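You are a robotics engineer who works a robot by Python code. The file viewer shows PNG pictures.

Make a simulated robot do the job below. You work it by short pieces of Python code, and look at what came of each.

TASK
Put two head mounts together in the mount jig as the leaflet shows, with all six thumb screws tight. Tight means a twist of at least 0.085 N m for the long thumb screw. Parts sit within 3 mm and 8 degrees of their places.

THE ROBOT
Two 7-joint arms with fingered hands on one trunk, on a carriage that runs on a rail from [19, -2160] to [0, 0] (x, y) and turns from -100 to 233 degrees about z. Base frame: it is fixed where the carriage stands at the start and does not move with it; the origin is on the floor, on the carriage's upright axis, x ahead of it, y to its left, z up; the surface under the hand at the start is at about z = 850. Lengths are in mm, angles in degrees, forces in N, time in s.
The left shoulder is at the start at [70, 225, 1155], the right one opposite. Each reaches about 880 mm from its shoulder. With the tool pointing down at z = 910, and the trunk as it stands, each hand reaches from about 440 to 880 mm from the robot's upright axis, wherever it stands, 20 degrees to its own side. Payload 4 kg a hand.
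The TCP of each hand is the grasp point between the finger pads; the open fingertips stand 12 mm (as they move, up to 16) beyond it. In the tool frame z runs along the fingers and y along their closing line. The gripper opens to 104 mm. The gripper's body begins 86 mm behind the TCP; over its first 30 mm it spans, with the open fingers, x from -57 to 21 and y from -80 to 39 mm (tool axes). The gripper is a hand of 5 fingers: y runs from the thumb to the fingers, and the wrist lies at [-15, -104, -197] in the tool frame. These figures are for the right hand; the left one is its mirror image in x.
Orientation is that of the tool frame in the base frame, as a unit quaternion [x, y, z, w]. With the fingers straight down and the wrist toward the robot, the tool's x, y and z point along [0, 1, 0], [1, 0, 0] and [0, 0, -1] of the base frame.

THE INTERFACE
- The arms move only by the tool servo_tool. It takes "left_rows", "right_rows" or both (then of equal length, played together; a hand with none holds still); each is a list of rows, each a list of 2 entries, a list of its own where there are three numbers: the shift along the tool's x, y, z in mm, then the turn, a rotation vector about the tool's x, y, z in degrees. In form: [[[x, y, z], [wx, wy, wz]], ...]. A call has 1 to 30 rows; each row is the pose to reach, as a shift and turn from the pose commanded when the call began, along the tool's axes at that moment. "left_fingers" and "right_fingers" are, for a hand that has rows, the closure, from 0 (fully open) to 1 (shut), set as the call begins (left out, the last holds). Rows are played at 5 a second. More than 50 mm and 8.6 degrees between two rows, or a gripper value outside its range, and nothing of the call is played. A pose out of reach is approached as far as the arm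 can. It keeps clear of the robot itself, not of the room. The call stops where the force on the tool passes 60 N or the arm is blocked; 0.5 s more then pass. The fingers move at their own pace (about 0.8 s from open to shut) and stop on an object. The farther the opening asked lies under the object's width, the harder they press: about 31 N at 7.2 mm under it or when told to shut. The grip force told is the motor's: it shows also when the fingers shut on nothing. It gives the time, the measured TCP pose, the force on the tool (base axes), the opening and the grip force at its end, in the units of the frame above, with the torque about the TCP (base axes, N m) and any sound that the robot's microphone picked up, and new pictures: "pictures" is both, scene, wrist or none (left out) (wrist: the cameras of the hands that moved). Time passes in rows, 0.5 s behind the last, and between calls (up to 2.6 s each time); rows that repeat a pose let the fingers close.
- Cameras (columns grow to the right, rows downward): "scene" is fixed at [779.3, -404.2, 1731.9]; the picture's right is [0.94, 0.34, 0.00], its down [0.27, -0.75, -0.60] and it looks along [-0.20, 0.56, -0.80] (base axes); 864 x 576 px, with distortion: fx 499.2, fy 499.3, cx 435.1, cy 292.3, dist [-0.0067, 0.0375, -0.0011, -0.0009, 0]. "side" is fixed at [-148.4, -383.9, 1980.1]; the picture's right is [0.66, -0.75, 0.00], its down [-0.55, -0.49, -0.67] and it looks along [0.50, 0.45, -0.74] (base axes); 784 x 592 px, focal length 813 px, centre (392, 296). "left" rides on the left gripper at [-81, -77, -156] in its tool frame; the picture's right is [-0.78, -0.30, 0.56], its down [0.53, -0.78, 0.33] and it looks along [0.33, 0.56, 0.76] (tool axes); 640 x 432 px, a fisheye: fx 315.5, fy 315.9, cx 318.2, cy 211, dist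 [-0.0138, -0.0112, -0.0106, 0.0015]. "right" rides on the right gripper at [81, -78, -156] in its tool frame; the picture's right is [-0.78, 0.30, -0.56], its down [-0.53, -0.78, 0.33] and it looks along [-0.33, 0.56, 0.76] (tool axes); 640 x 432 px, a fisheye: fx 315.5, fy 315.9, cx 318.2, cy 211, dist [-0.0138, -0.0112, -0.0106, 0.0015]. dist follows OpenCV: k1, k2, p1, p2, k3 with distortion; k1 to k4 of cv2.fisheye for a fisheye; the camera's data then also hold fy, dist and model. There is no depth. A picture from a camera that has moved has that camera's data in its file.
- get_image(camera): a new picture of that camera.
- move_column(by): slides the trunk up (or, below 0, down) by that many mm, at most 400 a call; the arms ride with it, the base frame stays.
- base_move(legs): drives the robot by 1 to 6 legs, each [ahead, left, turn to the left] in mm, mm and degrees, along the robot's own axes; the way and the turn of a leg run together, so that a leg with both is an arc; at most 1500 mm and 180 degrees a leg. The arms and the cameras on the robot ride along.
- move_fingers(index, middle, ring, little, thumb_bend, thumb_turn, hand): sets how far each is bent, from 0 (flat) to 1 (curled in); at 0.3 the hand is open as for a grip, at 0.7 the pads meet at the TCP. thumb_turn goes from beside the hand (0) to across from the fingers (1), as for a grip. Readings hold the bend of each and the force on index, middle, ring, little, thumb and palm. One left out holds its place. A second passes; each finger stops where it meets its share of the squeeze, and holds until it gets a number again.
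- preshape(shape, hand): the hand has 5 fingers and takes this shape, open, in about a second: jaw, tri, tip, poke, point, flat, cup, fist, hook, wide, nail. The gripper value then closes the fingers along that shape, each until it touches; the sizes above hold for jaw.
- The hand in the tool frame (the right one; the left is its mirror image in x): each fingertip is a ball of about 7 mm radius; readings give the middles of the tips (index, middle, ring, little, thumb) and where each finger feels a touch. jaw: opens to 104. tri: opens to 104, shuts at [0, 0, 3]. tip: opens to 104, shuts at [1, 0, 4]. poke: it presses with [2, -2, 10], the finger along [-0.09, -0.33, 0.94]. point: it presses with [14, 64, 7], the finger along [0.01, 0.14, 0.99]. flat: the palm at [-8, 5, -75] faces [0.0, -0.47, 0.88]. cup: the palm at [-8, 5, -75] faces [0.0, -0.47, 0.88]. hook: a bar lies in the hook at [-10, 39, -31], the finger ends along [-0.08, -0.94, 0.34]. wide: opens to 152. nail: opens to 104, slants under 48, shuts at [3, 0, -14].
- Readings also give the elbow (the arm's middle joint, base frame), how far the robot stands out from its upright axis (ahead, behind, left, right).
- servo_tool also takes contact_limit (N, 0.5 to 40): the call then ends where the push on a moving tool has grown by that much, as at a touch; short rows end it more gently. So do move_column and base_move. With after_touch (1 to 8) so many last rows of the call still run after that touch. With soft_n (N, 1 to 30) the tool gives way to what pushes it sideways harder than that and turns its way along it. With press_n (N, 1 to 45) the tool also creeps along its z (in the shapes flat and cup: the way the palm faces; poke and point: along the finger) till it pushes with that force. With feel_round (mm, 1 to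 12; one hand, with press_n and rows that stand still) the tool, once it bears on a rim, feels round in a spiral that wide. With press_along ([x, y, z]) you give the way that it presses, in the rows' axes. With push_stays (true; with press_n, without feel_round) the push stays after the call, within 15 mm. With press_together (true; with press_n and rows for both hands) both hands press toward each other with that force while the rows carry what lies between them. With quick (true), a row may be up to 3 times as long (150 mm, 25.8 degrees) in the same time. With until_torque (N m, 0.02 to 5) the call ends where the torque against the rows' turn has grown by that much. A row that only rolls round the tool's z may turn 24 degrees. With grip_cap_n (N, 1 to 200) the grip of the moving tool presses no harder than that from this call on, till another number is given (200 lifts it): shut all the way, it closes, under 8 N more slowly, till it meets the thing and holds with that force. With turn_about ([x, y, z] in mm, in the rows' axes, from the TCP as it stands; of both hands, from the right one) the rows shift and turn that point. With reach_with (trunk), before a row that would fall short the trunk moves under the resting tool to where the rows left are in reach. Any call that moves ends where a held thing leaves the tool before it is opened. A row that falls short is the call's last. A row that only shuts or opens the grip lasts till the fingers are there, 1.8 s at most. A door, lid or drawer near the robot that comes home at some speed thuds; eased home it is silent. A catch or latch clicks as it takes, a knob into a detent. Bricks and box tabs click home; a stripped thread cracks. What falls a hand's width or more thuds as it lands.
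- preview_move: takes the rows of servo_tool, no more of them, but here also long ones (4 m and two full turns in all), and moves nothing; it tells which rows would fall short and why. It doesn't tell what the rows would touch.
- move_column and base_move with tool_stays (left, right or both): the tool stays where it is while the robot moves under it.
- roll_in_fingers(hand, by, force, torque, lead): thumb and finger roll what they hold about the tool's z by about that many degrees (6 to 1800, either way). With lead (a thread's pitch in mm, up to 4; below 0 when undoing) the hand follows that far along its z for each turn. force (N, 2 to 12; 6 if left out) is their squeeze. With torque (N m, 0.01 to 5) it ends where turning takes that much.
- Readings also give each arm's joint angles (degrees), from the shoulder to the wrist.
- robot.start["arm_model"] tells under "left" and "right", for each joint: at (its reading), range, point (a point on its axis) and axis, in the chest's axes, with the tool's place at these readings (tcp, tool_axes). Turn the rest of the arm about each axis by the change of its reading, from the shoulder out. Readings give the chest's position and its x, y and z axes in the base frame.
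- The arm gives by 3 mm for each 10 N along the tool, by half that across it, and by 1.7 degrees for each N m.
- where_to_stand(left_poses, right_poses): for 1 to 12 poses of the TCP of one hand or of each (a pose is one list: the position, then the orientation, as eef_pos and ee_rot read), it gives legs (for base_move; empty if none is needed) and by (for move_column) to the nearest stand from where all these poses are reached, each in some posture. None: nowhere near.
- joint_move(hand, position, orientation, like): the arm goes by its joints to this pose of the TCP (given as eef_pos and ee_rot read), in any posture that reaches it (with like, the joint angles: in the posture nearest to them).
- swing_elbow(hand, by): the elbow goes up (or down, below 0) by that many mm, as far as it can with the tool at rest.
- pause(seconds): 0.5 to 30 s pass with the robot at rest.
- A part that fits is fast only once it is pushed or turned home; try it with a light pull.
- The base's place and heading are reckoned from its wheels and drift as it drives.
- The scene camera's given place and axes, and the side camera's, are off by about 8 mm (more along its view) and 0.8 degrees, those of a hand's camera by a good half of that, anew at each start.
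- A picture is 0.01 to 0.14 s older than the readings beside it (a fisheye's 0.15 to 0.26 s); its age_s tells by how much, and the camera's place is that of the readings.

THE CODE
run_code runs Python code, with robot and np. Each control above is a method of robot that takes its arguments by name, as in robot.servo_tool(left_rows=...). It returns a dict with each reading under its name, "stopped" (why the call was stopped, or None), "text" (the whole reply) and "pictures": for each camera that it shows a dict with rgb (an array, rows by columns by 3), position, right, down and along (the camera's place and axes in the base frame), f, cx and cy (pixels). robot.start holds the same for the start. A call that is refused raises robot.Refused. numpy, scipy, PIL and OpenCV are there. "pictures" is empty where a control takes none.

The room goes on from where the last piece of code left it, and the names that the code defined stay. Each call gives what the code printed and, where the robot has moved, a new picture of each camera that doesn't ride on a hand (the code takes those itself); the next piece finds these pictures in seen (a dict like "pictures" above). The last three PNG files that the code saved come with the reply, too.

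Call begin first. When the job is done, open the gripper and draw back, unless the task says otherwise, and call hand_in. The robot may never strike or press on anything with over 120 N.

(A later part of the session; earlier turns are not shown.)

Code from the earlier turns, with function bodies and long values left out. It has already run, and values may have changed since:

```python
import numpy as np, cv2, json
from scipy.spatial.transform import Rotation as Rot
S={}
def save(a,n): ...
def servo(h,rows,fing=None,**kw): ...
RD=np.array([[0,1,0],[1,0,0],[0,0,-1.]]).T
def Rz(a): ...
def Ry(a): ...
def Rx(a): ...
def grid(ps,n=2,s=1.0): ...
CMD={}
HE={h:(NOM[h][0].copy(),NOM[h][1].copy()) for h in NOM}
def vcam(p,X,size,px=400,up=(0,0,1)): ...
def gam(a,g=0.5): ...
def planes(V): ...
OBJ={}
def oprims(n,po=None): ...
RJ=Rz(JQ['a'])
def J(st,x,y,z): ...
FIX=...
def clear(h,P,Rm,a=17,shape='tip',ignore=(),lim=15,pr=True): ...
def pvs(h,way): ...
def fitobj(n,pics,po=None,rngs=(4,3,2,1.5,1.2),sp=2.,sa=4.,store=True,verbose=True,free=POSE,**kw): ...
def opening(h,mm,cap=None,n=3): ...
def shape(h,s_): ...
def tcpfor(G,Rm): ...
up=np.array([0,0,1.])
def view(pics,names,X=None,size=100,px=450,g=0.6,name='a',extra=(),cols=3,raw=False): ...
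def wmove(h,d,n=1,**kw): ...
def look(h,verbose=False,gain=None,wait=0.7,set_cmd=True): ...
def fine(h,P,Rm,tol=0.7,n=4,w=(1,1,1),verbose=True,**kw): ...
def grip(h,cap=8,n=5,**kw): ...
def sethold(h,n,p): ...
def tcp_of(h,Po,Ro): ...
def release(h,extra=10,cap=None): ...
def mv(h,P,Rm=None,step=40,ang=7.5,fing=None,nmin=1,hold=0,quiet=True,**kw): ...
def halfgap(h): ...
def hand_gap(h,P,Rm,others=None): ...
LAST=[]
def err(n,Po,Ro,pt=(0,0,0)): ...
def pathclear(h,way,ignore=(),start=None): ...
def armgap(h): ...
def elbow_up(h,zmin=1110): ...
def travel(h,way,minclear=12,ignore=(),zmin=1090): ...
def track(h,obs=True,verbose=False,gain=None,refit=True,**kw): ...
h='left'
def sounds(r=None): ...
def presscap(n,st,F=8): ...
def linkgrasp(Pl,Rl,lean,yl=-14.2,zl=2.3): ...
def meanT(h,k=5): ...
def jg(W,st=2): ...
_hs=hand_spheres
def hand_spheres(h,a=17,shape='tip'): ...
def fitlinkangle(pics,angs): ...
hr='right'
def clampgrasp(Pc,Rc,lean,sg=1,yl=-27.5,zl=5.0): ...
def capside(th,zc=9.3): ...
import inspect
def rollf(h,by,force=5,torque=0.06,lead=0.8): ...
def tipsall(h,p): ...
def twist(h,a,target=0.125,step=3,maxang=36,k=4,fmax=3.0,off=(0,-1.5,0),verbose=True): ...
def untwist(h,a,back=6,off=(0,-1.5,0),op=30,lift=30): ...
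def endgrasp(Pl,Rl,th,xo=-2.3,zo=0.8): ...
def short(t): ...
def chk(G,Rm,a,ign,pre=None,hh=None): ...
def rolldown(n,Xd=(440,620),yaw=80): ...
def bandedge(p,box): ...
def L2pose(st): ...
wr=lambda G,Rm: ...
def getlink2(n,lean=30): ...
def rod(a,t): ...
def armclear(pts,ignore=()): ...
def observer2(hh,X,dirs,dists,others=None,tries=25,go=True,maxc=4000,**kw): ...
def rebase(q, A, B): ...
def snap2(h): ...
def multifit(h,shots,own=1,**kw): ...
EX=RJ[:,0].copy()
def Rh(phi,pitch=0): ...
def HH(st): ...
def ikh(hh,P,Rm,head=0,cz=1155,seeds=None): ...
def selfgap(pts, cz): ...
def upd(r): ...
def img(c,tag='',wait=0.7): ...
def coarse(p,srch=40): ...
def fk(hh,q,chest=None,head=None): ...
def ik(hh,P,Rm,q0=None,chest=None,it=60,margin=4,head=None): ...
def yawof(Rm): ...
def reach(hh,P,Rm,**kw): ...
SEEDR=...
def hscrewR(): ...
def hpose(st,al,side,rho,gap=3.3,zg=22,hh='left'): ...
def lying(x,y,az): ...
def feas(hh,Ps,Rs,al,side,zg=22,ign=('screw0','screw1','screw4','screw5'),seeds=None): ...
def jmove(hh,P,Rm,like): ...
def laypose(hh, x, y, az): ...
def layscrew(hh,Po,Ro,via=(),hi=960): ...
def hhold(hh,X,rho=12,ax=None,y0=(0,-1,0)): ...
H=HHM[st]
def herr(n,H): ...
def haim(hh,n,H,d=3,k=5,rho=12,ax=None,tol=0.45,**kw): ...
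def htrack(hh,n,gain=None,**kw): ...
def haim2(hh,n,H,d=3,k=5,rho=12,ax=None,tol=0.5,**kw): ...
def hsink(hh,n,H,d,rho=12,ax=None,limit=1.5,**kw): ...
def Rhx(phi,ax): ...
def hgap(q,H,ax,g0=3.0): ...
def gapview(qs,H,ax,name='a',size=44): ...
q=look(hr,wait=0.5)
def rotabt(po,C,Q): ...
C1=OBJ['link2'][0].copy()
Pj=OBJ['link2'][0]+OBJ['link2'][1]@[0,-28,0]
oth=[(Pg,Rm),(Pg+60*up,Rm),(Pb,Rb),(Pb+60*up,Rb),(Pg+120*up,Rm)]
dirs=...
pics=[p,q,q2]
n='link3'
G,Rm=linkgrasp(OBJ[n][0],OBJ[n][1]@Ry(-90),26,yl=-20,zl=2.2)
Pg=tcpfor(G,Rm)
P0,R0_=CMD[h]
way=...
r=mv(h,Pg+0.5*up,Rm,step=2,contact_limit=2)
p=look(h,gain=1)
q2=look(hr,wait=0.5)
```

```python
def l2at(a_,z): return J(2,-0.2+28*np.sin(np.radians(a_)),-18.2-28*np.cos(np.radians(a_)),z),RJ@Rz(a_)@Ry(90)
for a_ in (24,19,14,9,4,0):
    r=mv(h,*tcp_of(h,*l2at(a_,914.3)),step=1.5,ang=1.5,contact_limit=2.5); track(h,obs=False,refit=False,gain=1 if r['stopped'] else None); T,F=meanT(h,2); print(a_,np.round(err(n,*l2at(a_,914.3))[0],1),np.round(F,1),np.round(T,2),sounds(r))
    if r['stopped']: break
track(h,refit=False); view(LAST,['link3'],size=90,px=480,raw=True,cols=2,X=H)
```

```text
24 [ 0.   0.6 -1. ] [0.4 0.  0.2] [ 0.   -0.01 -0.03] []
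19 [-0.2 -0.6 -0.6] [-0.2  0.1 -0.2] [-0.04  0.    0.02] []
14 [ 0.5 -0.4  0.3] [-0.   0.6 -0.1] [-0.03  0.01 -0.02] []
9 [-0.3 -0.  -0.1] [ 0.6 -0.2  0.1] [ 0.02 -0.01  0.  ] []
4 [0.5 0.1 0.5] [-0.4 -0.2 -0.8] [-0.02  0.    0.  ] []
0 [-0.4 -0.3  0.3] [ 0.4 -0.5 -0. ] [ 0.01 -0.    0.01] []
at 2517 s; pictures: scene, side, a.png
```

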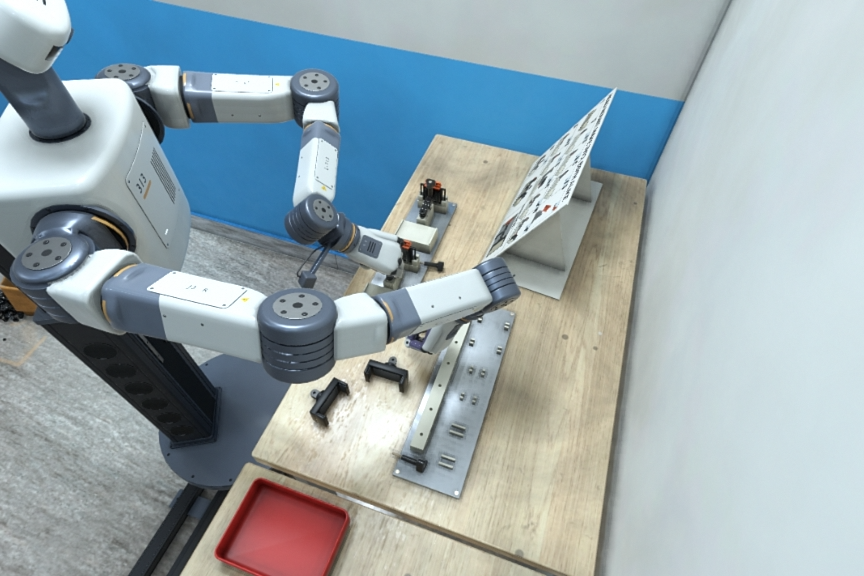

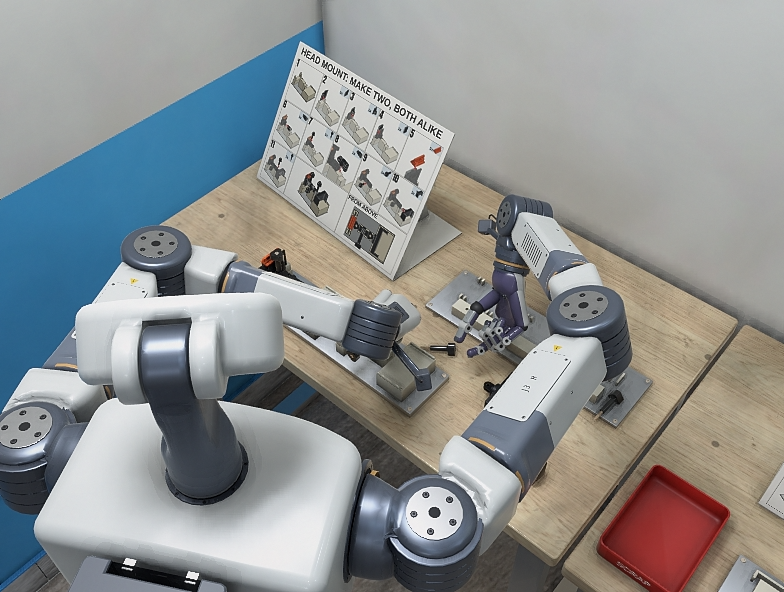

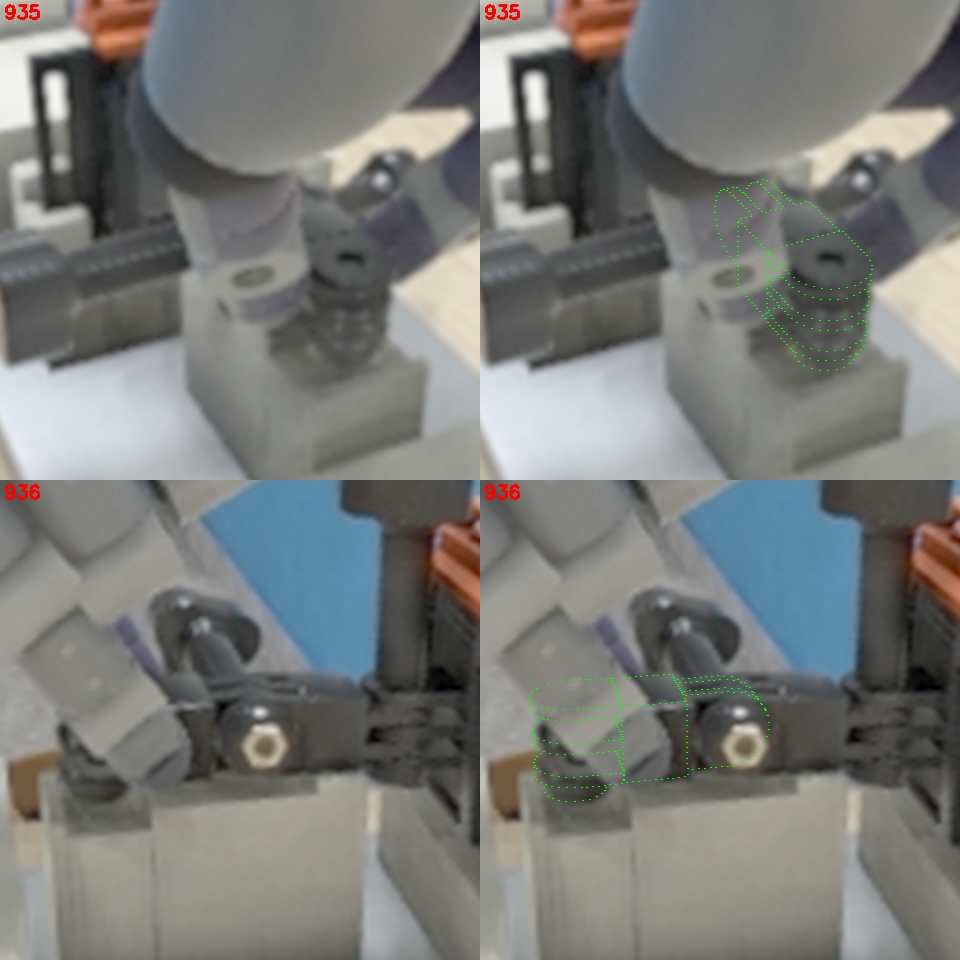

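```python
r=mv(h,*tcp_of(h,*l2at(-0.5,911.0)),step=0.5,contact_limit=1.3); track(h,obs=False,refit=False,gain=1); print(err(n,*l2at(0,911.7)),meanT(h,3))
release(h,10); wmove(h,[0,-3,10],3); wmove(h,[0,-8,35],3); opening(h,50); p=look(h,gain=1); q2=look(hr,wait=0.5)
OBJ['link2']=(J(2,-0.2,-18,911.6),RJ.copy()); OBJ['link3']=l2at(0,911.7); OBJ['screw5']=(HH(2)-EX*3.5,hscrewR())
for i in range(2):
    fitobj('link3',[p,q2],sp=1,sa=2,occ=FIX['jig']+oprims('link2')+oprims('screw5')); fitobj('link2',[p,q2],sp=1,sa=2,occ=FIX['jig']+oprims('link3')+oprims('screw5')+oprims('screw2'))
for k,Q in(('link2',np.eye(3)),('link3',Ry(-90))): print(k,jg(OBJ[k][0]),np.round(Rot.from_matrix(RJ.T@OBJ[k][1]@Q).as_euler('ZXY',degrees=True),1),jg(OBJ[k][0]+OBJ[k][1]@[0,-28,0]))
view([p,q2],['link2','link3','screw5'],size=100,px=520,raw=True,cols=2,X=H)
```

```text
[resync] err 1.2 mm 0.3 deg pos [482.4 191.8 918.5] F [0.2, 0.5, 1.2] T [0.02, 0.01, -0.04] stopped in row 7 (left hand): the force on the tool changed by as much as was asked; the commanded p
(array([-0.181,  0.788,  0.48 ]), array([-0.012,  0.068, -0.416])) (array([ 0.013, -0.017,  0.003]), array([ 0.1  , -0.433,  0.2  ]))
  fit link3 n 210 med 0.22 d [-0.25  1.34  0.28] da [-0.7 -0.2  1.7] sd [0.14 0.13 0.12 0.59 0.96 0.75]
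  fit link2 n 138 med 0.25 d [-0.3   0.76  0.74] da [-0.3 -2.4 -0.1] sd [0.2  0.25 0.14 0.74 1.04 0.95]
  fit link3 n 210 med 0.22 d [-0.06  0.03 -0.01] da [-0.1 -0.1  0.4] sd [0.14 0.14 0.12 0.58 0.97 0.73]
  fit link2 n 140 med 0.23 d [-0.04  0.14  0.04] da [ 0.2 -0.8  0.3] sd [0.2  0.25 0.13 0.69 1.   0.93]
link2 [ -0.6 -17.1 912.3] [ 0.2 -0.1 -3.2] [ -0.5 -45.1 912.3]
link3 [ -1.  -44.8 911.8] [ 2.1 -0.8 -0.2] [  0.  -72.8 912.2]
at 2528 s; pictures: scene, side, a.png
```

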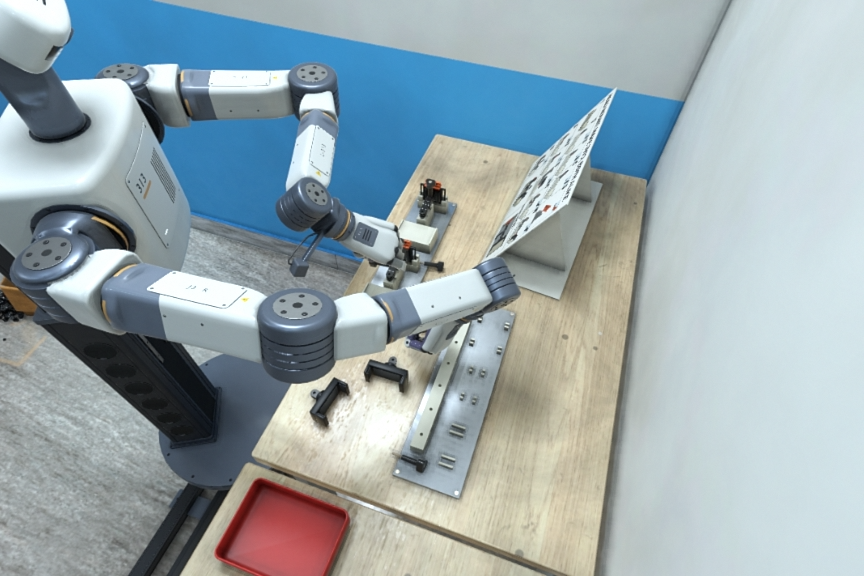

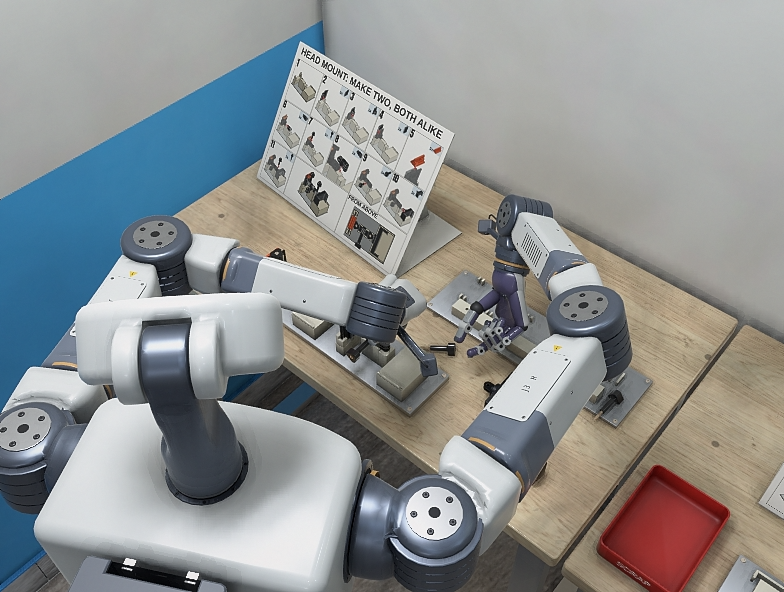

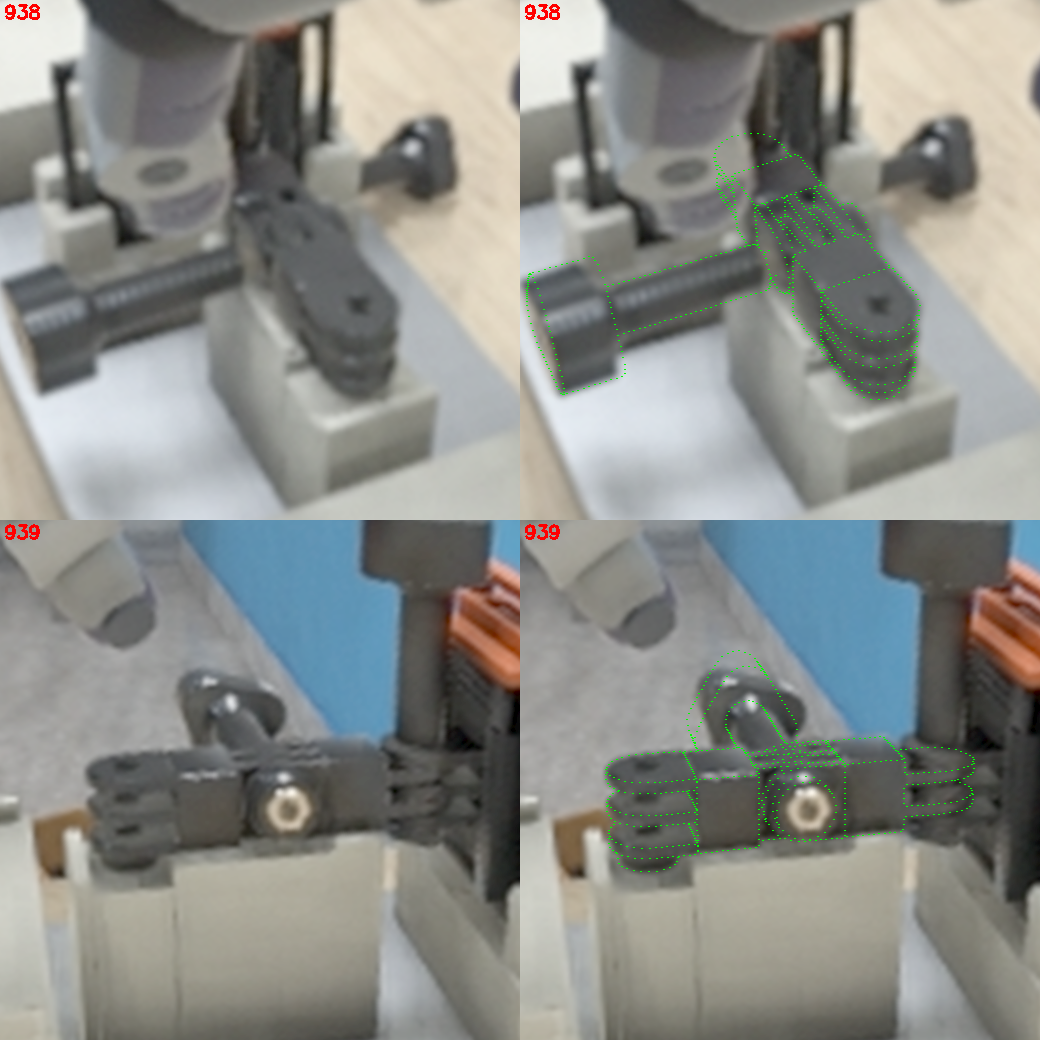

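```python
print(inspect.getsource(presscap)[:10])
travel(h,[(CMD[h][0]+[0,0,60],CMD[h][1]),(np.array([420,330,1040.]),Rz(-30)@RD)],zmin=1060)
P,Rm=CMD[hr]; travel(hr,[(P+[0,0,100],Rm),(np.array([590,60,1040.]),Rz(70)@RD)])
shape(hr,'poke'); print(S['right_fingertips'],S['right_joint angles'])
q=look(hr); pl=look(h)
save(grid([q['rgb'],gam(vcam(pl,q['Pt']+[0,0,40],220,432)['rgb'],0.8)],2),'a')
```

```text
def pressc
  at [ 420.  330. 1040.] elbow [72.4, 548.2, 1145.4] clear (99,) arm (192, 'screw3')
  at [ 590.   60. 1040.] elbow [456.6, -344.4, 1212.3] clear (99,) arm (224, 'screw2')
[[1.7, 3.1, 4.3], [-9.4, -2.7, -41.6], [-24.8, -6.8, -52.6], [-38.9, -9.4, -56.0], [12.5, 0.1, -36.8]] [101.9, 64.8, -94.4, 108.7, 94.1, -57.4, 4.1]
at 2539 s; pictures: scene, side, a.png
```

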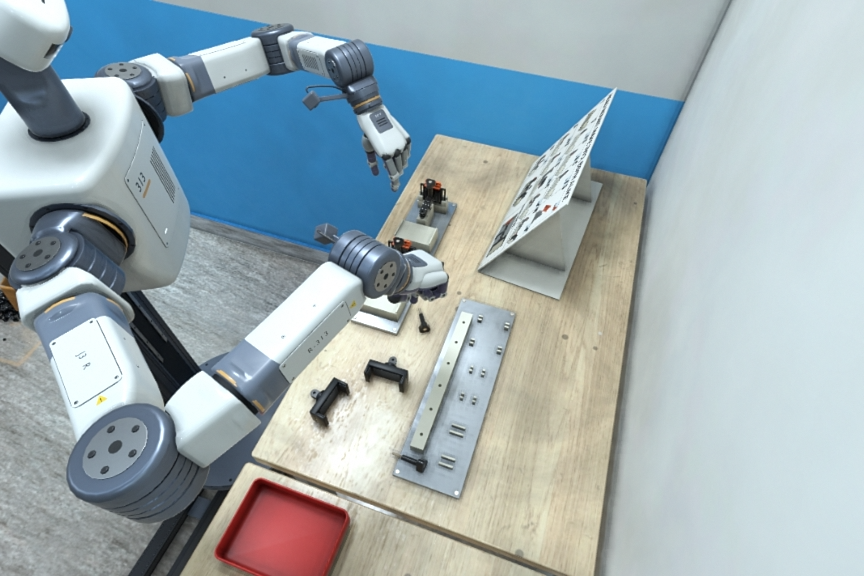

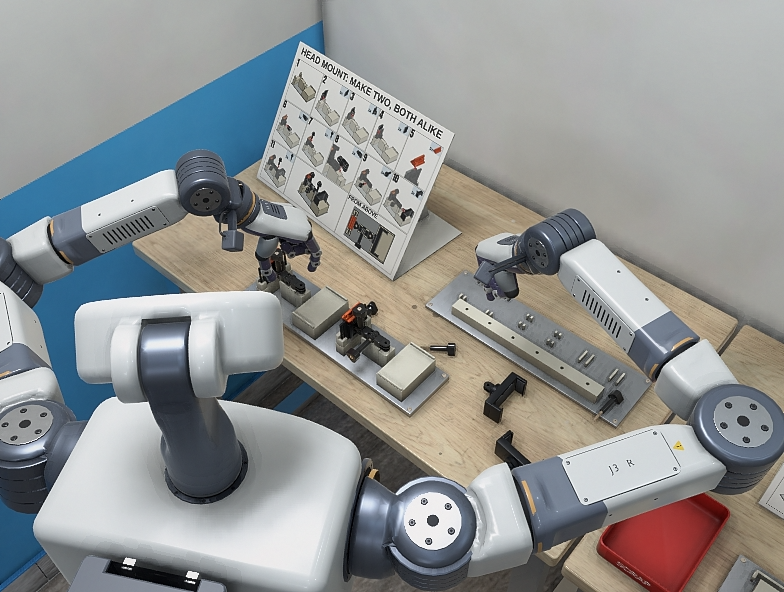

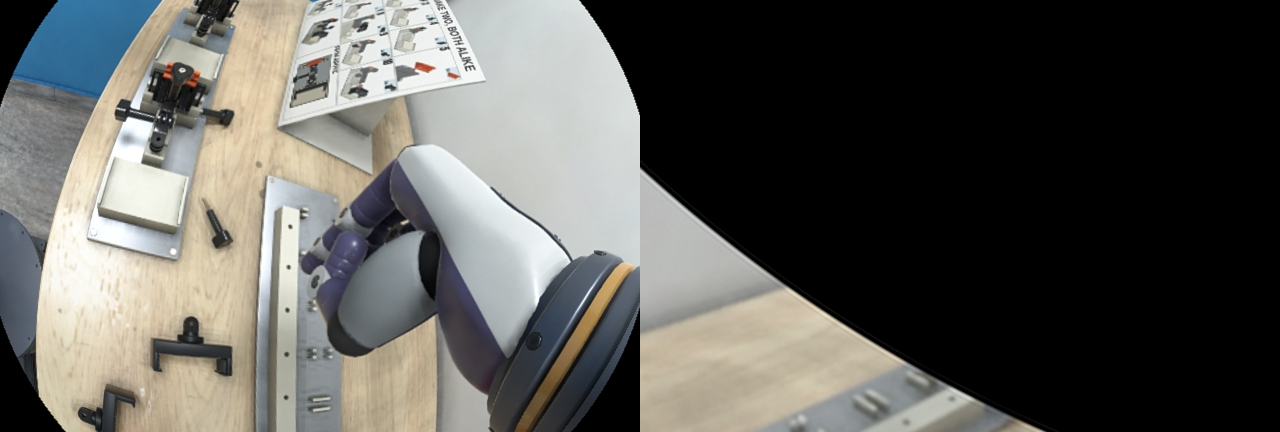

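```python
_hs_old=hand_spheres
PT=np.array([1.7,3.1,4.3])
def hand_spheres(hh,a=17,shape='tip'):
    if S[hh+'_shape']!='poke': return _hs_old(hh,a,'tri' if S[hh+'_shape']=='tri' else shape)
    nm,X,r=_hs(hh,3,'tip'); k=[i for i,x in enumerate(nm) if not x.startswith(('index','thumb'))]; nm=[nm[i] for i in k]; X=list(X[k]); r=list(r[k]); sg=np.array([1 if hh=='right' else -1,1,1])
    def seg(name,A,B,ra,rb,n=4):
        for t in np.linspace(0,1,n): nm.append(name); X.append((np.array(A)*(1-t)+np.array(B)*t)*sg); r.append(ra*(1-t)+rb*t)
    seg('indextip',PT,PT,7.3,7.3,1); seg('index',(2.3,5.5,-2),(3,10,-12),7.5,8.5,2); seg('index',(3,10,-12),(4,26,-36),8.5,9.5); seg('index',(4,26,-36),(5,32,-80),9.5,11)
    seg('thumb',(12.5,0,-37),(11,-20,-33),8,10); seg('thumb',(11,-20,-33),(6,-38,-62),10,15); seg('thumb',(6,-38,-62),(3,-60,-100),15,22)
    return nm,np.array(X),np.array(r)
def pokecands(X,others,seeds=None,ign=(),vis=None):
    out=[]; seeds=seeds or [S['right_joint angles']]
    _,B,rb=_hs('left',24,'tri'); Bs=np.vstack([B@Ro.T+Po for Po,Ro in others]); rbs=np.tile(rb,len(others))
    nm,A,ra=hand_spheres(hr)
    for yaw in range(0,151,15):
        for tx in (-10,0,15,30,45):
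            for ty in (0,15,30,45):
                Rm=Ry(ty)@Rx(tx)@Rz(yaw)@RD; df=Rm@[-0.09,-0.33,0.94]; lean=np.degrees(np.arccos(-df[2]))
                if lean>42: continue
                P=X-Rm@PT; W=A@Rm.T+P; g=(np.linalg.norm(W[:,None]-Bs[None],axis=2)-ra[:,None]-rbs[None]).min()
                if g<22: continue
                c=[x for x in clear(hr,P,Rm,pr=False,lim=25,ignore=ign)]; c=c[0] if c else (25,'','')
                if c[0]<2.5: continue
                ok,q,pts=reach(hr,P,Rm,q0=seeds[0])
                if ok: out.append((yaw,tx,ty,round(lean),round(g),c,np.round(P+Rm@HE[hr][0]-X).astype(int).tolist(),P,Rm))
    return out
st=2; H=HH(2)*[1,1,0]+[0,0,912.0]; ax=EX.copy(); Kn=H-ax*41.3
oth=[(tcpfor(Kn,Rhx(f,ax)),Rhx(f,ax)) for f in(-120,-90,-60,-30,0,15)]
X=J(2,-0.5,-33,919.2+7)
cs=pokecands(X,oth,ign=['link2','link3'])
for c in cs: print(c[:7])
```

```text
code273:18: RuntimeWarning: invalid value encountered in arccos
  Rm=Ry(ty)@Rx(tx)@Rz(yaw)@RD; df=Rm@[-0.09,-0.33,0.94]; lean=np.degrees(np.arccos(-df[2]))
at 2539 s; pictures: none, as the robot has not moved
```

```python
nm,A,ra=hand_spheres(hr); _,B,rb=_hs('left',24,'tri'); Bs=np.vstack([B@Ro.T+Po for Po,Ro in oth]); rbs=np.tile(rb,len(oth))
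for yaw,tx,ty in ((90,45,0),(90,45,20),(90,55,20),(60,30,15),(120,40,20),(30,30,15),(0,30,15),(-30,20,15),(0,30,30),(150,20,0),(120,20,20)):
    Rm=Ry(ty)@Rx(tx)@Rz(yaw)@RD; P=X-Rm@PT; W=A@Rm.T+P; df=Rm@[-0.09,-0.33,0.94]; g=(np.linalg.norm(W[:,None]-Bs[None],axis=2)-ra[:,None]-rbs[None]).min()
    print(yaw,tx,ty,np.round(df,2),round(g),clear(hr,P,Rm,pr=False,lim=12,ignore=['link2','link3'])[:3],[reach(hr,P,Rm,q0=q0)[0] for q0 in (S['right_joint angles'],SEEDR[1])])
```

```text
90 45 0 [ 0.09  0.43 -0.9 ] 24 [(0.7, 'screw2', 'index'), (2.0, 'sliderA', 'indextip'), (7.7, 'screw5', 'indextip')] [np.True_, np.True_]
90 45 20 [-0.22  0.43 -0.87] 28 [(1.5, 'screw2', 'index'), (2.0, 'sliderA', 'indextip'), (7.7, 'screw5', 'indextip')] [np.True_, np.True_]
90 55 20 [-0.19  0.58 -0.79] 25 [(2.0, 'sliderA', 'indextip'), (3.4, 'screw2', 'indextip'), (7.0, 'clampA', 'wrist')] [np.True_, np.True_]
60 30 15 [-0.34  0.18 -0.92] 25 [(-0.0, 'screw2', 'index'), (2.0, 'sliderA', 'indextip'), (7.7, 'screw5', 'indextip')] [np.True_, np.True_]
120 40 20 [-0.07  0.42 -0.91] 35 [(0.3, 'screw2', 'middle'), (2.0, 'sliderA', 'indextip'), (7.7, 'screw5', 'indextip')] [np.True_, np.True_]
30 30 15 [-0.47  0.26 -0.84] 25 [(2.0, 'sliderA', 'indextip'), (2.1, 'screw2', 'index'), (7.7, 'screw5', 'indextip')] [np.True_, np.True_]
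0 30 15 [-0.54  0.39 -0.74] 30 [(2.0, 'sliderA', 'indextip'), (3.4, 'screw2', 'indextip'), (7.7, 'screw5', 'indextip')] [np.True_, np.True_]
-30 20 15 [-0.54  0.4  -0.74] 35 [(-2.6, 'screw2', 'thumb'), (2.0, 'sliderA', 'indextip'), (7.7, 'screw5', 'indextip')] [np.True_, np.True_]
0 30 30 [-0.72  0.39 -0.58] 35 [(2.0, 'sliderA', 'indextip'), (2.6, 'screw2', 'thumb'), (7.7, 'screw5', 'indextip')] [np.True_, np.True_]
150 20 0 [ 0.33  0.24 -0.91] 24 [(-6.1, 'screw2', 'middle'), (2.0, 'sliderA', 'indextip'), (7.7, 'screw5', 'indextip')] [np.True_, np.True_]
120 20 20 [-0.1   0.1  -0.99] 35 [(-8.5, 'screw2', 'index'), (2.0, 'sliderA', 'indextip'), (7.7, 'screw5', 'indextip')] [np.True_, np.True_]
at 2539 s; pictures: none, as the robot has not moved
```

```python
def holdpose(st,yaw=100,tx=48,ty=20,y=-35.8):
    Pa,Ra=OBJ['link0' if st==1 else 'link2']; X=J(st,jg(Pa+Ra@[0,-18,0],st)[0],y+(jg(Pa,st)[1]+17.2),919.2+7); Rm=Ry(ty)@Rx(tx)@Rz(yaw)@RD; return X-Rm@PT,Rm
Ph,Rp=holdpose(2); df=Rp@[-0.09,-0.33,0.94]
print(clear(hr,Ph,Rp,pr=False,lim=20,ignore=['link2','link3']),np.round(df,2),np.round(Ph+Rp@HE[hr][0]-H),armclear(reach(hr,Ph,Rp)[2]))
way=[(Ph+[15,-45,90],Rp),(Ph+[3,-10,18],Rp)]; print(pvs(hr,way+[(Ph,Rp)]),pathclear(hr,way))
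travel(hr,way,minclear=6,zmin=1080); q=fine(hr,Ph+[0,-1,4],Rp,tol=0.7,n=3,step=4,contact_limit=3)
view([q],['link2','link3','screw5'],size=110,px=520,raw=True,cols=2,X=H-EX*15)
```

```text
[(4.6, 'sliderA', 'indextip'), (5.0, 'screw2', 'index'), (6.0, 'screw5', 'indextip'), (13.9, 'jig', 'indextip')] [-0.16  0.49 -0.86] [ -39. -169.   68.] (-19, 'tray')
ok (8.5, 'screw2', 'indextip', [488.0, 208.0, 944.0])
  at [488. 208. 944.] elbow [443.4, -311.4, 1034.7] clear (8.5, 'screw2', 'indextip') arm (44, 'clampA')
  fine 1 e [-0.24 -0.31 -0.17] ea [0.3  0.03 0.11] nm 83
at 2546 s; pictures: scene, side, a.png
```

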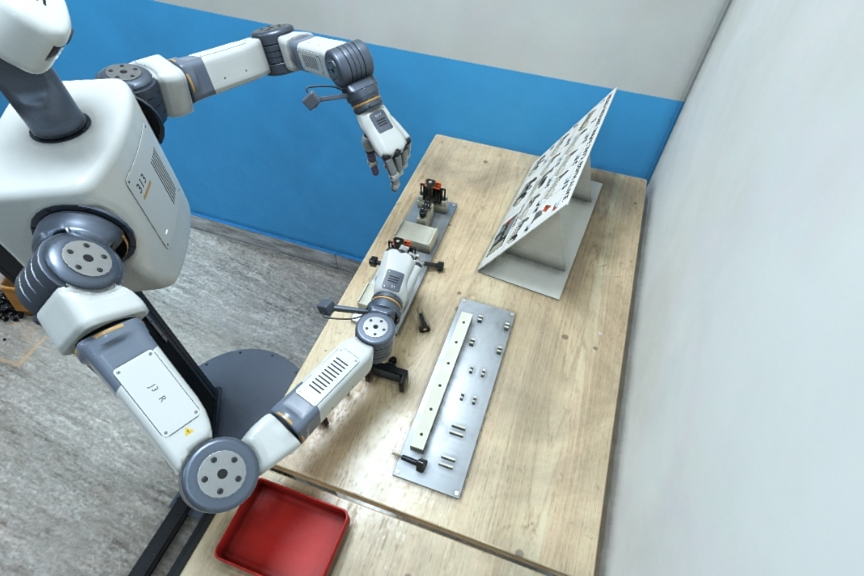

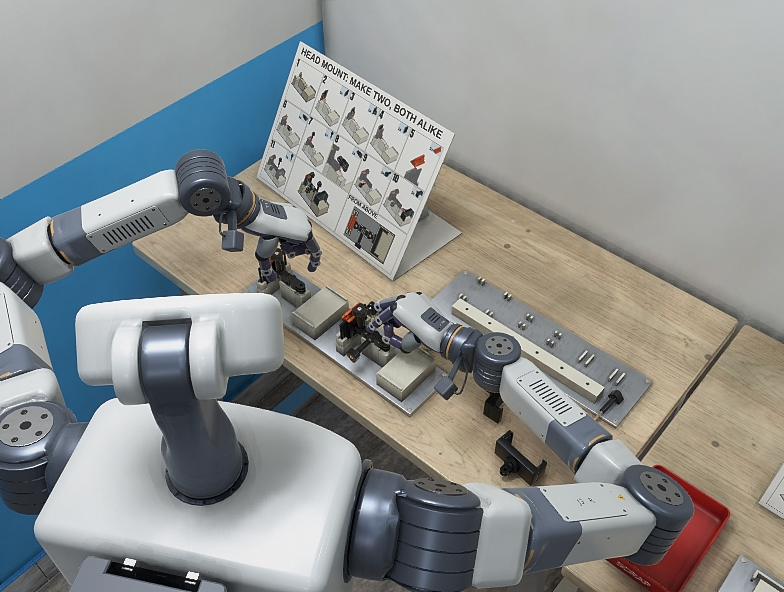

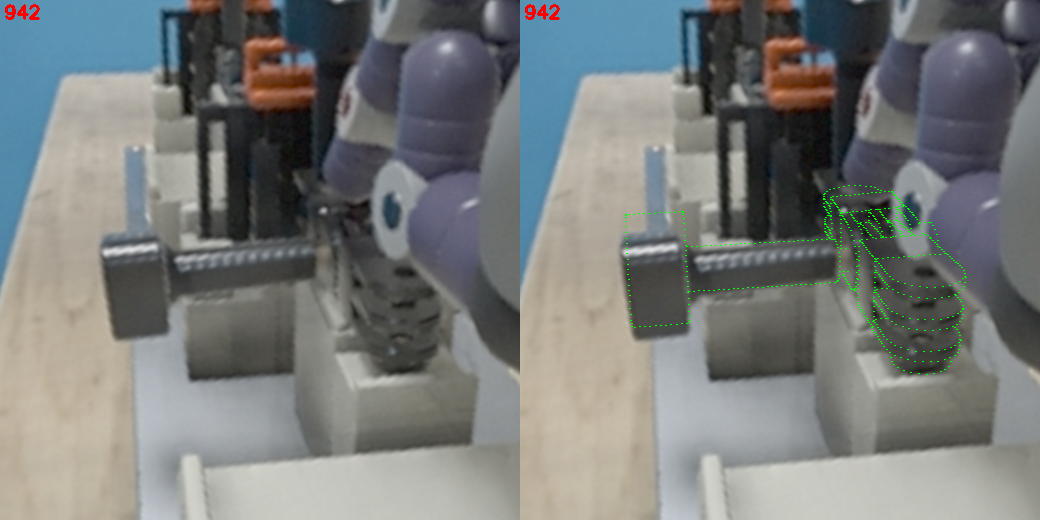

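```python
upd(robot.swing_elbow(hand=hr,by=60)); print(S['right_elbow'],armgap(hr)); q=look(hr,gain=1); print(q['Pt']-Ph)
def holddown(F=10,first=True):
    Rm=CMD[hr][1]
    if first:
        r=mv(hr,Ph-3*up,Rp,step=1,contact_limit=2.5); q=look(hr,gain=1); print('  touch',np.round(q['Pt']-Ph,1),S['right_wrist_force'])
    r=servo(hr,[[[0,0,0],[0,0,0]]]*8,press_n=F,press_along=(Rm.T@-up).tolist(),push_stays=True); q=look(hr,gain=1); T,Fm=meanT(hr,3)
    print('  hold',np.round(q['Pt']-Ph,1),np.round(Fm,1),S['right_finger forces'],S['right_fingertips'][0],S['right_elbow'],sounds(r)); return q
q=holddown(10)
view([q],['link2','link3','screw5'],size=110,px=520,raw=True,cols=2,X=H-EX*15)
```

```text
[439.3, -299.2, 1009.4] (29, 'clampA')
[-0.163 -1.315  3.859]
  [resync] err 3.6 mm 0.4 deg pos [484.4 218.5 926.8] F [0.6, 0.7, 0.8] T [-0.01, 0.02, -0.02] stopped in row 7 (right hand): the force on the tool changed by as much as was asked; the commanded 
  touch [-0.4  0.1 -0.3] [0.0, 0.4, 1.3]
  hold [-0.8 -0.2 -1.2] [ 0.5  1.4 10.3] [1.3, 0.0, 0.0, 0.0, 8.8, 0.0] [2.0, 2.6, 4.2] [427.3, -295.3, 995.4] []
at 2554 s; pictures: scene, side, a.png
```

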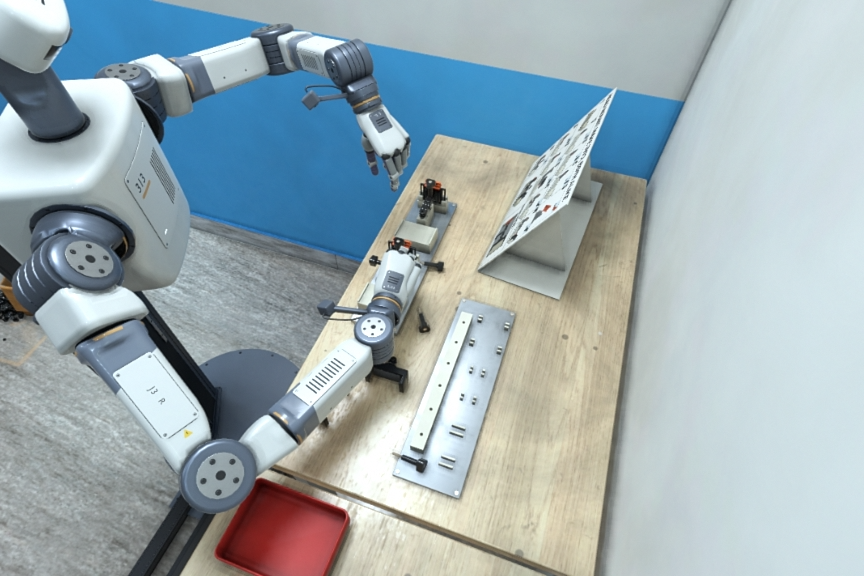

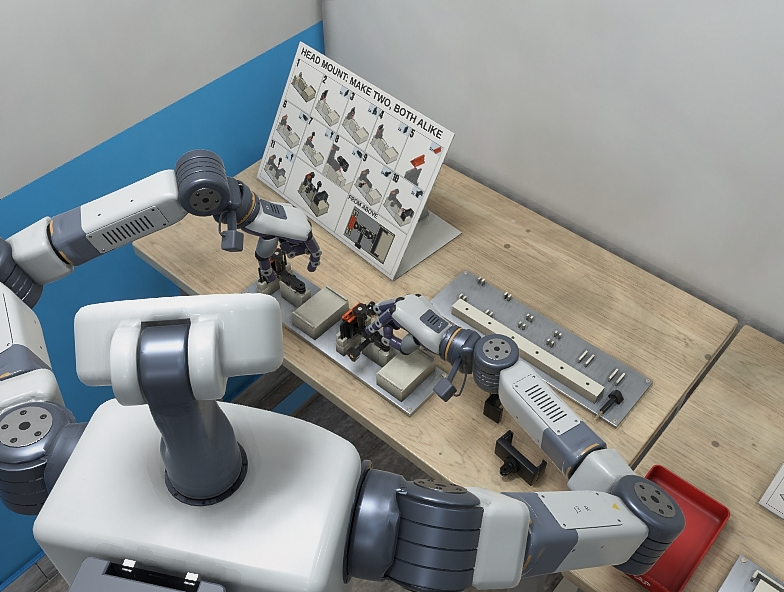

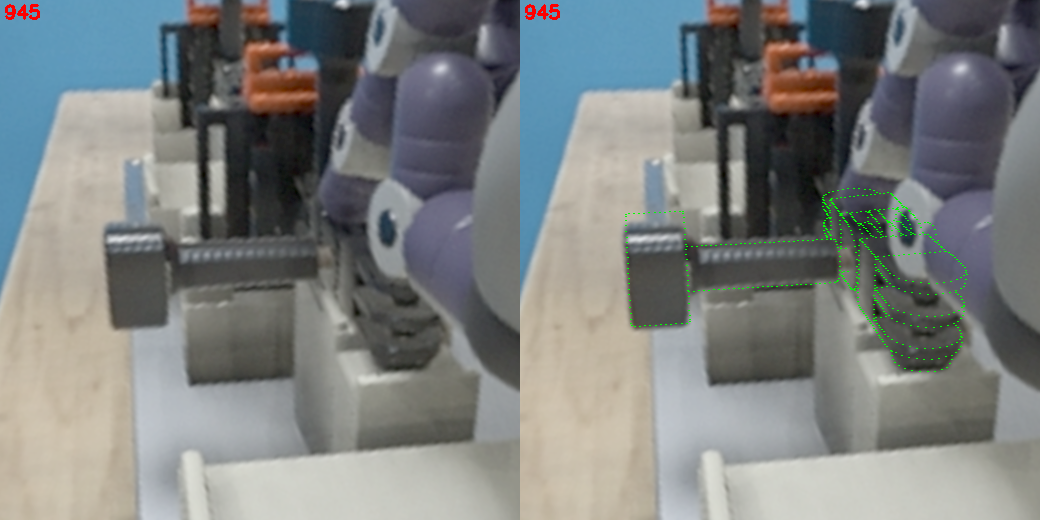

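```python
print(S['right_touch'])
r=wmove(hr,[2,-6,14],4); wmove(hr,[10,-25,50],3); elbow_up(hr,1100); print(S['right_elbow'],armgap(hr))
def clear2(hh,P,Rm,skip=('indextip',),lim=25):
    nm,X,r=hand_spheres(hh,halfgap(hh)); k=[i for i,x in enumerate(nm) if x not in skip]; k=[i for i in k if np.linalg.norm(X[i]-PT)>9]; X=X[k]@Rm.T+P; r=r[k]; out=[]
    for nn in list(FIX)+list(OBJ):
        d=np.min([(X@N.T-dd).max(1)-r for N,dd in map(planes,FIX[nn] if nn in FIX else oprims(nn))],0); i=np.argmin(d)
        if d[i]<lim: out.append((round(float(d[i]),1),nn,nm[k[i]]))
    return sorted(out)
nm,A,ra=hand_spheres(hr); print(clear2(hr,Ph,Rp)[:3])
res=[]
for yaw in (-15,0,15,30,45,60,75,90):
  for tx in (15,25,35,45):
    for ty in (0,10,20,30):
        P,Rm=holdpose(2,yaw,tx,ty); W=A@Rm.T+P; df=Rm@[-0.09,-0.33,0.94]; g=(np.linalg.norm(W[:,None]-Bs[None],axis=2)-ra[:,None]-rbs[None]).min(); lean=np.degrees(np.arccos(-df[2]/1.0003))
        if g<20 or lean>42: continue
        c=clear2(hr,P,Rm)
        if c[0][0]<3.5: continue
        ok,qq,pts=reach(hr,P,Rm,q0=[102,65,-94,109,94,-57,4])
        if ok: print(yaw,tx,ty,'lean %.0f gap %.0f'%(lean,g),c[:2],'cam',np.round(P+Rm@HE[hr][0]-H),'wz',round(pts[5][2]),np.round(qq[4:]))
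```

```text
[[-0.4, -0.9, 6.8], None, None, None, [0.0, -29.5, -24.8]]
[445.0, -326.9, 1057.9] (84, 'jig')
[(4.2, 'link3', 'thumb'), (5.0, 'screw2', 'index'), (13.6, 'link2', 'index')]
-15 35 0 lean 40 gap 23 [(7.7, 'screw2', 'index'), (10.8, 'link2', 'index')] cam [-51.  -1. 197.] wz 1098 [ 40. -86. 148.]
0 25 0 lean 27 gap 20 [(3.8, 'screw2', 'index'), (13.1, 'link2', 'index')] cam [-74.  14. 188.] wz 1102 [ 40. -85. 132.]
0 35 10 lean 41 gap 26 [(7.4, 'screw2', 'index'), (10.2, 'link3', 'ring')] cam [-43. -16. 198.] wz 1098 [ 42. -71. 137.]
15 25 10 lean 31 gap 24 [(3.9, 'screw2', 'index'), (12.4, 'link2', 'index')] cam [-61.  -8. 193.] wz 1105 [ 44. -68. 119.]
15 25 20 lean 40 gap 31 [(5.5, 'screw2', 'index'), (10.4, 'link2', 'index')] cam [-29.  -8. 202.] wz 1114 [ 58. -60. 114.]
15 35 10 lean 36 gap 23 [(6.0, 'screw2', 'index'), (11.4, 'link2', 'index')] cam [-62. -36. 187.] wz 1081 [ 32. -63. 126.]
30 25 20 lean 35 gap 29 [(3.9, 'screw2', 'index'), (11.4, 'link2', 'index')] cam [-43. -32. 195.] wz 1100 [ 53. -50. 102.]
30 35 10 lean 31 gap 21 [(4.5, 'screw2', 'index'), (12.5, 'link2', 'index')] cam [-76. -58. 174.] wz 1065 [ 25. -53. 113.]
30 35 20 lean 39 gap 27 [(6.0, 'screw2', 'index'), (10.7, 'link2', 'index')] cam [-47. -58. 186.] wz 1074 [ 38. -45. 113.]
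45 25 30 lean 40 gap 35 [(3.9, 'screw2', 'index'), (10.4, 'link2', 'index')] cam [-20. -59. 191.] wz 1084 [ 70. -34.  77.]
45 35 20 lean 34 gap 26 [(4.6, 'screw2', 'index'), (11.9, 'link2', 'index')] cam [-55. -82. 171.] wz 1056 [ 35. -34.  99.]
45 45 20 lean 40 gap 22 [(6.6, 'screw2', 'index'), (7.5, 'link3', 'ring')] cam [ -61. -103.  154.] wz 1024 [ 15. -31. 112.]
60 35 30 lean 38 gap 31 [(4.8, 'screw2', 'index'), (11.2, 'link2', 'index')] cam [ -31. -106.  163.] wz 1038 [ 60. -17.  69.]
60 45 20 lean 35 gap 22 [(5.3, 'screw2', 'index'), (11.6, 'link3', 'ring')] cam [ -64. -123.  133.] wz 1006 [ 25. -19.  83.]
75 35 30 lean 33 gap 32 [(3.6, 'screw2', 'index'), (12.4, 'link2', 'index')] cam [ -29. -128.  143.] wz 1021 [106. -11.   8.]
75 45 10 lean 27 gap 22 [(4.0, 'screw2', 'index'), (11.4, 'link3', 'thumb')] cam [ -75. -142.   98.] wz 993 [ 57. -13.  24.]
75 45 20 lean 32 gap 25 [(4.4, 'screw2', 'index'), (13.1, 'link2', 'index')] cam [ -59. -142.  111.] wz 992 [ 68. -10.  25.]
75 45 30 lean 38 gap 28 [(5.7, 'screw2', 'index'), (11.7, 'link2', 'index')] cam [ -41. -142.  122.] wz 989 [91.  5. 22.]
90 45 10 lean 26 gap 27 [(3.8, 'screw2', 'index'), (8.1, 'link3', 'thumb')] cam [ -60. -158.   79.] wz 989 [63. 14. 21.]
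90 45 20 lean 29 gap 29 [(4.2, 'screw2', 'index'), (9.2, 'link3', 'thumb')] cam [ -47. -158.   90.] wz 983 [110. -24. -34.]
90 45 30 lean 35 gap 31 [(4.7, 'screw2', 'index'), (9.1, 'link3', 'thumb')] cam [ -33. -158.   98.] wz 975 [127. -20. -39.]
at 2557 s; pictures: scene, side
```

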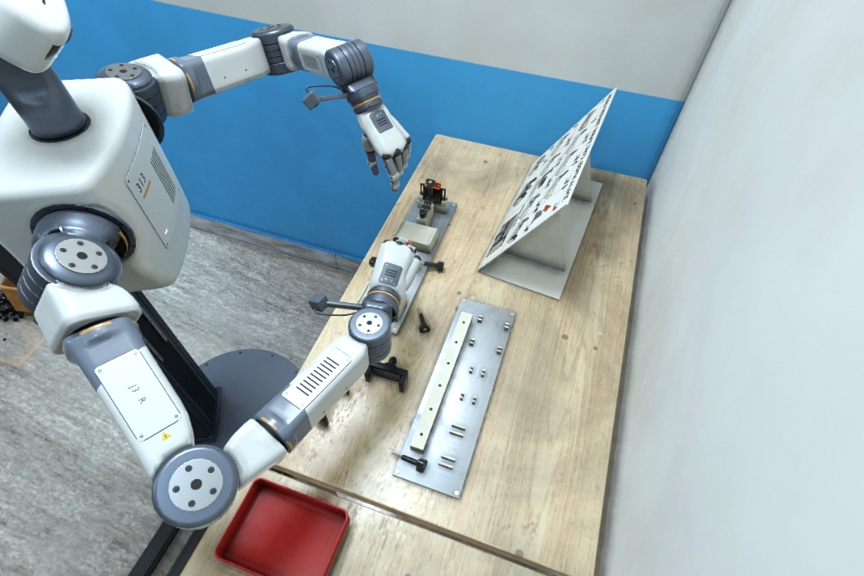

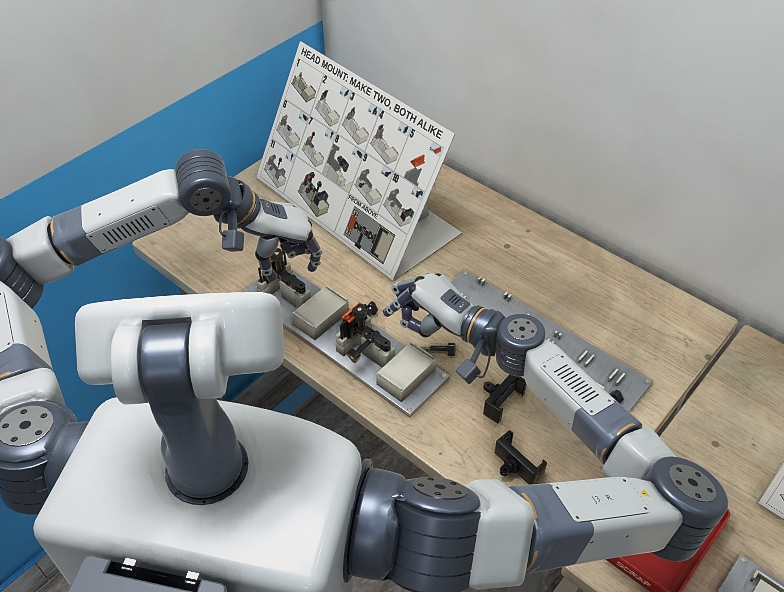

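```python
src=inspect.getsource(hand_spheres).replace("(11,-20,-33),8,10","(5,-23,-32),8,11").replace("seg('thumb',(11,-20,-33),(6,-38,-62),10,15)","seg('thumb',(5,-23,-32),(5,-40,-60),11,15)")
exec(src)
Ph,Rp=holdpose(2,45,35,20); print(clear2(hr,Ph,Rp)[:4])
way=[(Ph+[15,-35,70],Rp),(Ph+[5,-10,18],Rp)]; print(pvs(hr,way+[(Ph,Rp)]),pathclear(hr,way))
travel(hr,way,minclear=6,zmin=1100); q=fine(hr,Ph+[0,-1,4],Rp,tol=0.7,n=3,step=4,contact_limit=3)
q=holddown(10); print(S['right_touch'],armgap(hr))
view([q],['link2','link3','screw5'],size=110,px=520,raw=True,cols=2,X=H-EX*15)
```

```text
[(4.6, 'screw2', 'index'), (11.9, 'link2', 'index'), (13.1, 'link3', 'index'), (13.3, 'sliderA', 'index')]
ok (8.7, 'screw2', 'indextip', [487.0, 208.0, 946.0])
  at [487. 208. 946.] elbow [480.0, -291.2, 1113.6] clear (8.7, 'screw2', 'indextip') arm (99, 'link3')
  fine 3 e [-0.75 -0.15 -0.44] ea [-0.26  0.1  -0.18] nm 128
  [resync] err 2.2 mm 0.3 deg pos [482.  218.  927.2] F [-0.2, -0.3, 1.0] T [-0.03, 0.01, -0.03] stopped in row 7 (right hand): the force on the tool changed by as much as was asked; the commanded 
  touch [-0.8 -0.6 -0.3] [0.5, 0.1, 0.3]
  hold [-1.1 -1.5 -3. ] [-2.1 -5.3 10. ] [12.5, 0.0, 0.0, 0.0, 0.0, 0.1] [2.2, -1.3, 3.0] [481.8, -282.6, 1099.2] []
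[[0.6, 2.1, 8.9], None, None, None, None] (95, 'jig')
at 2575 s; pictures: scene, side, a.png
```

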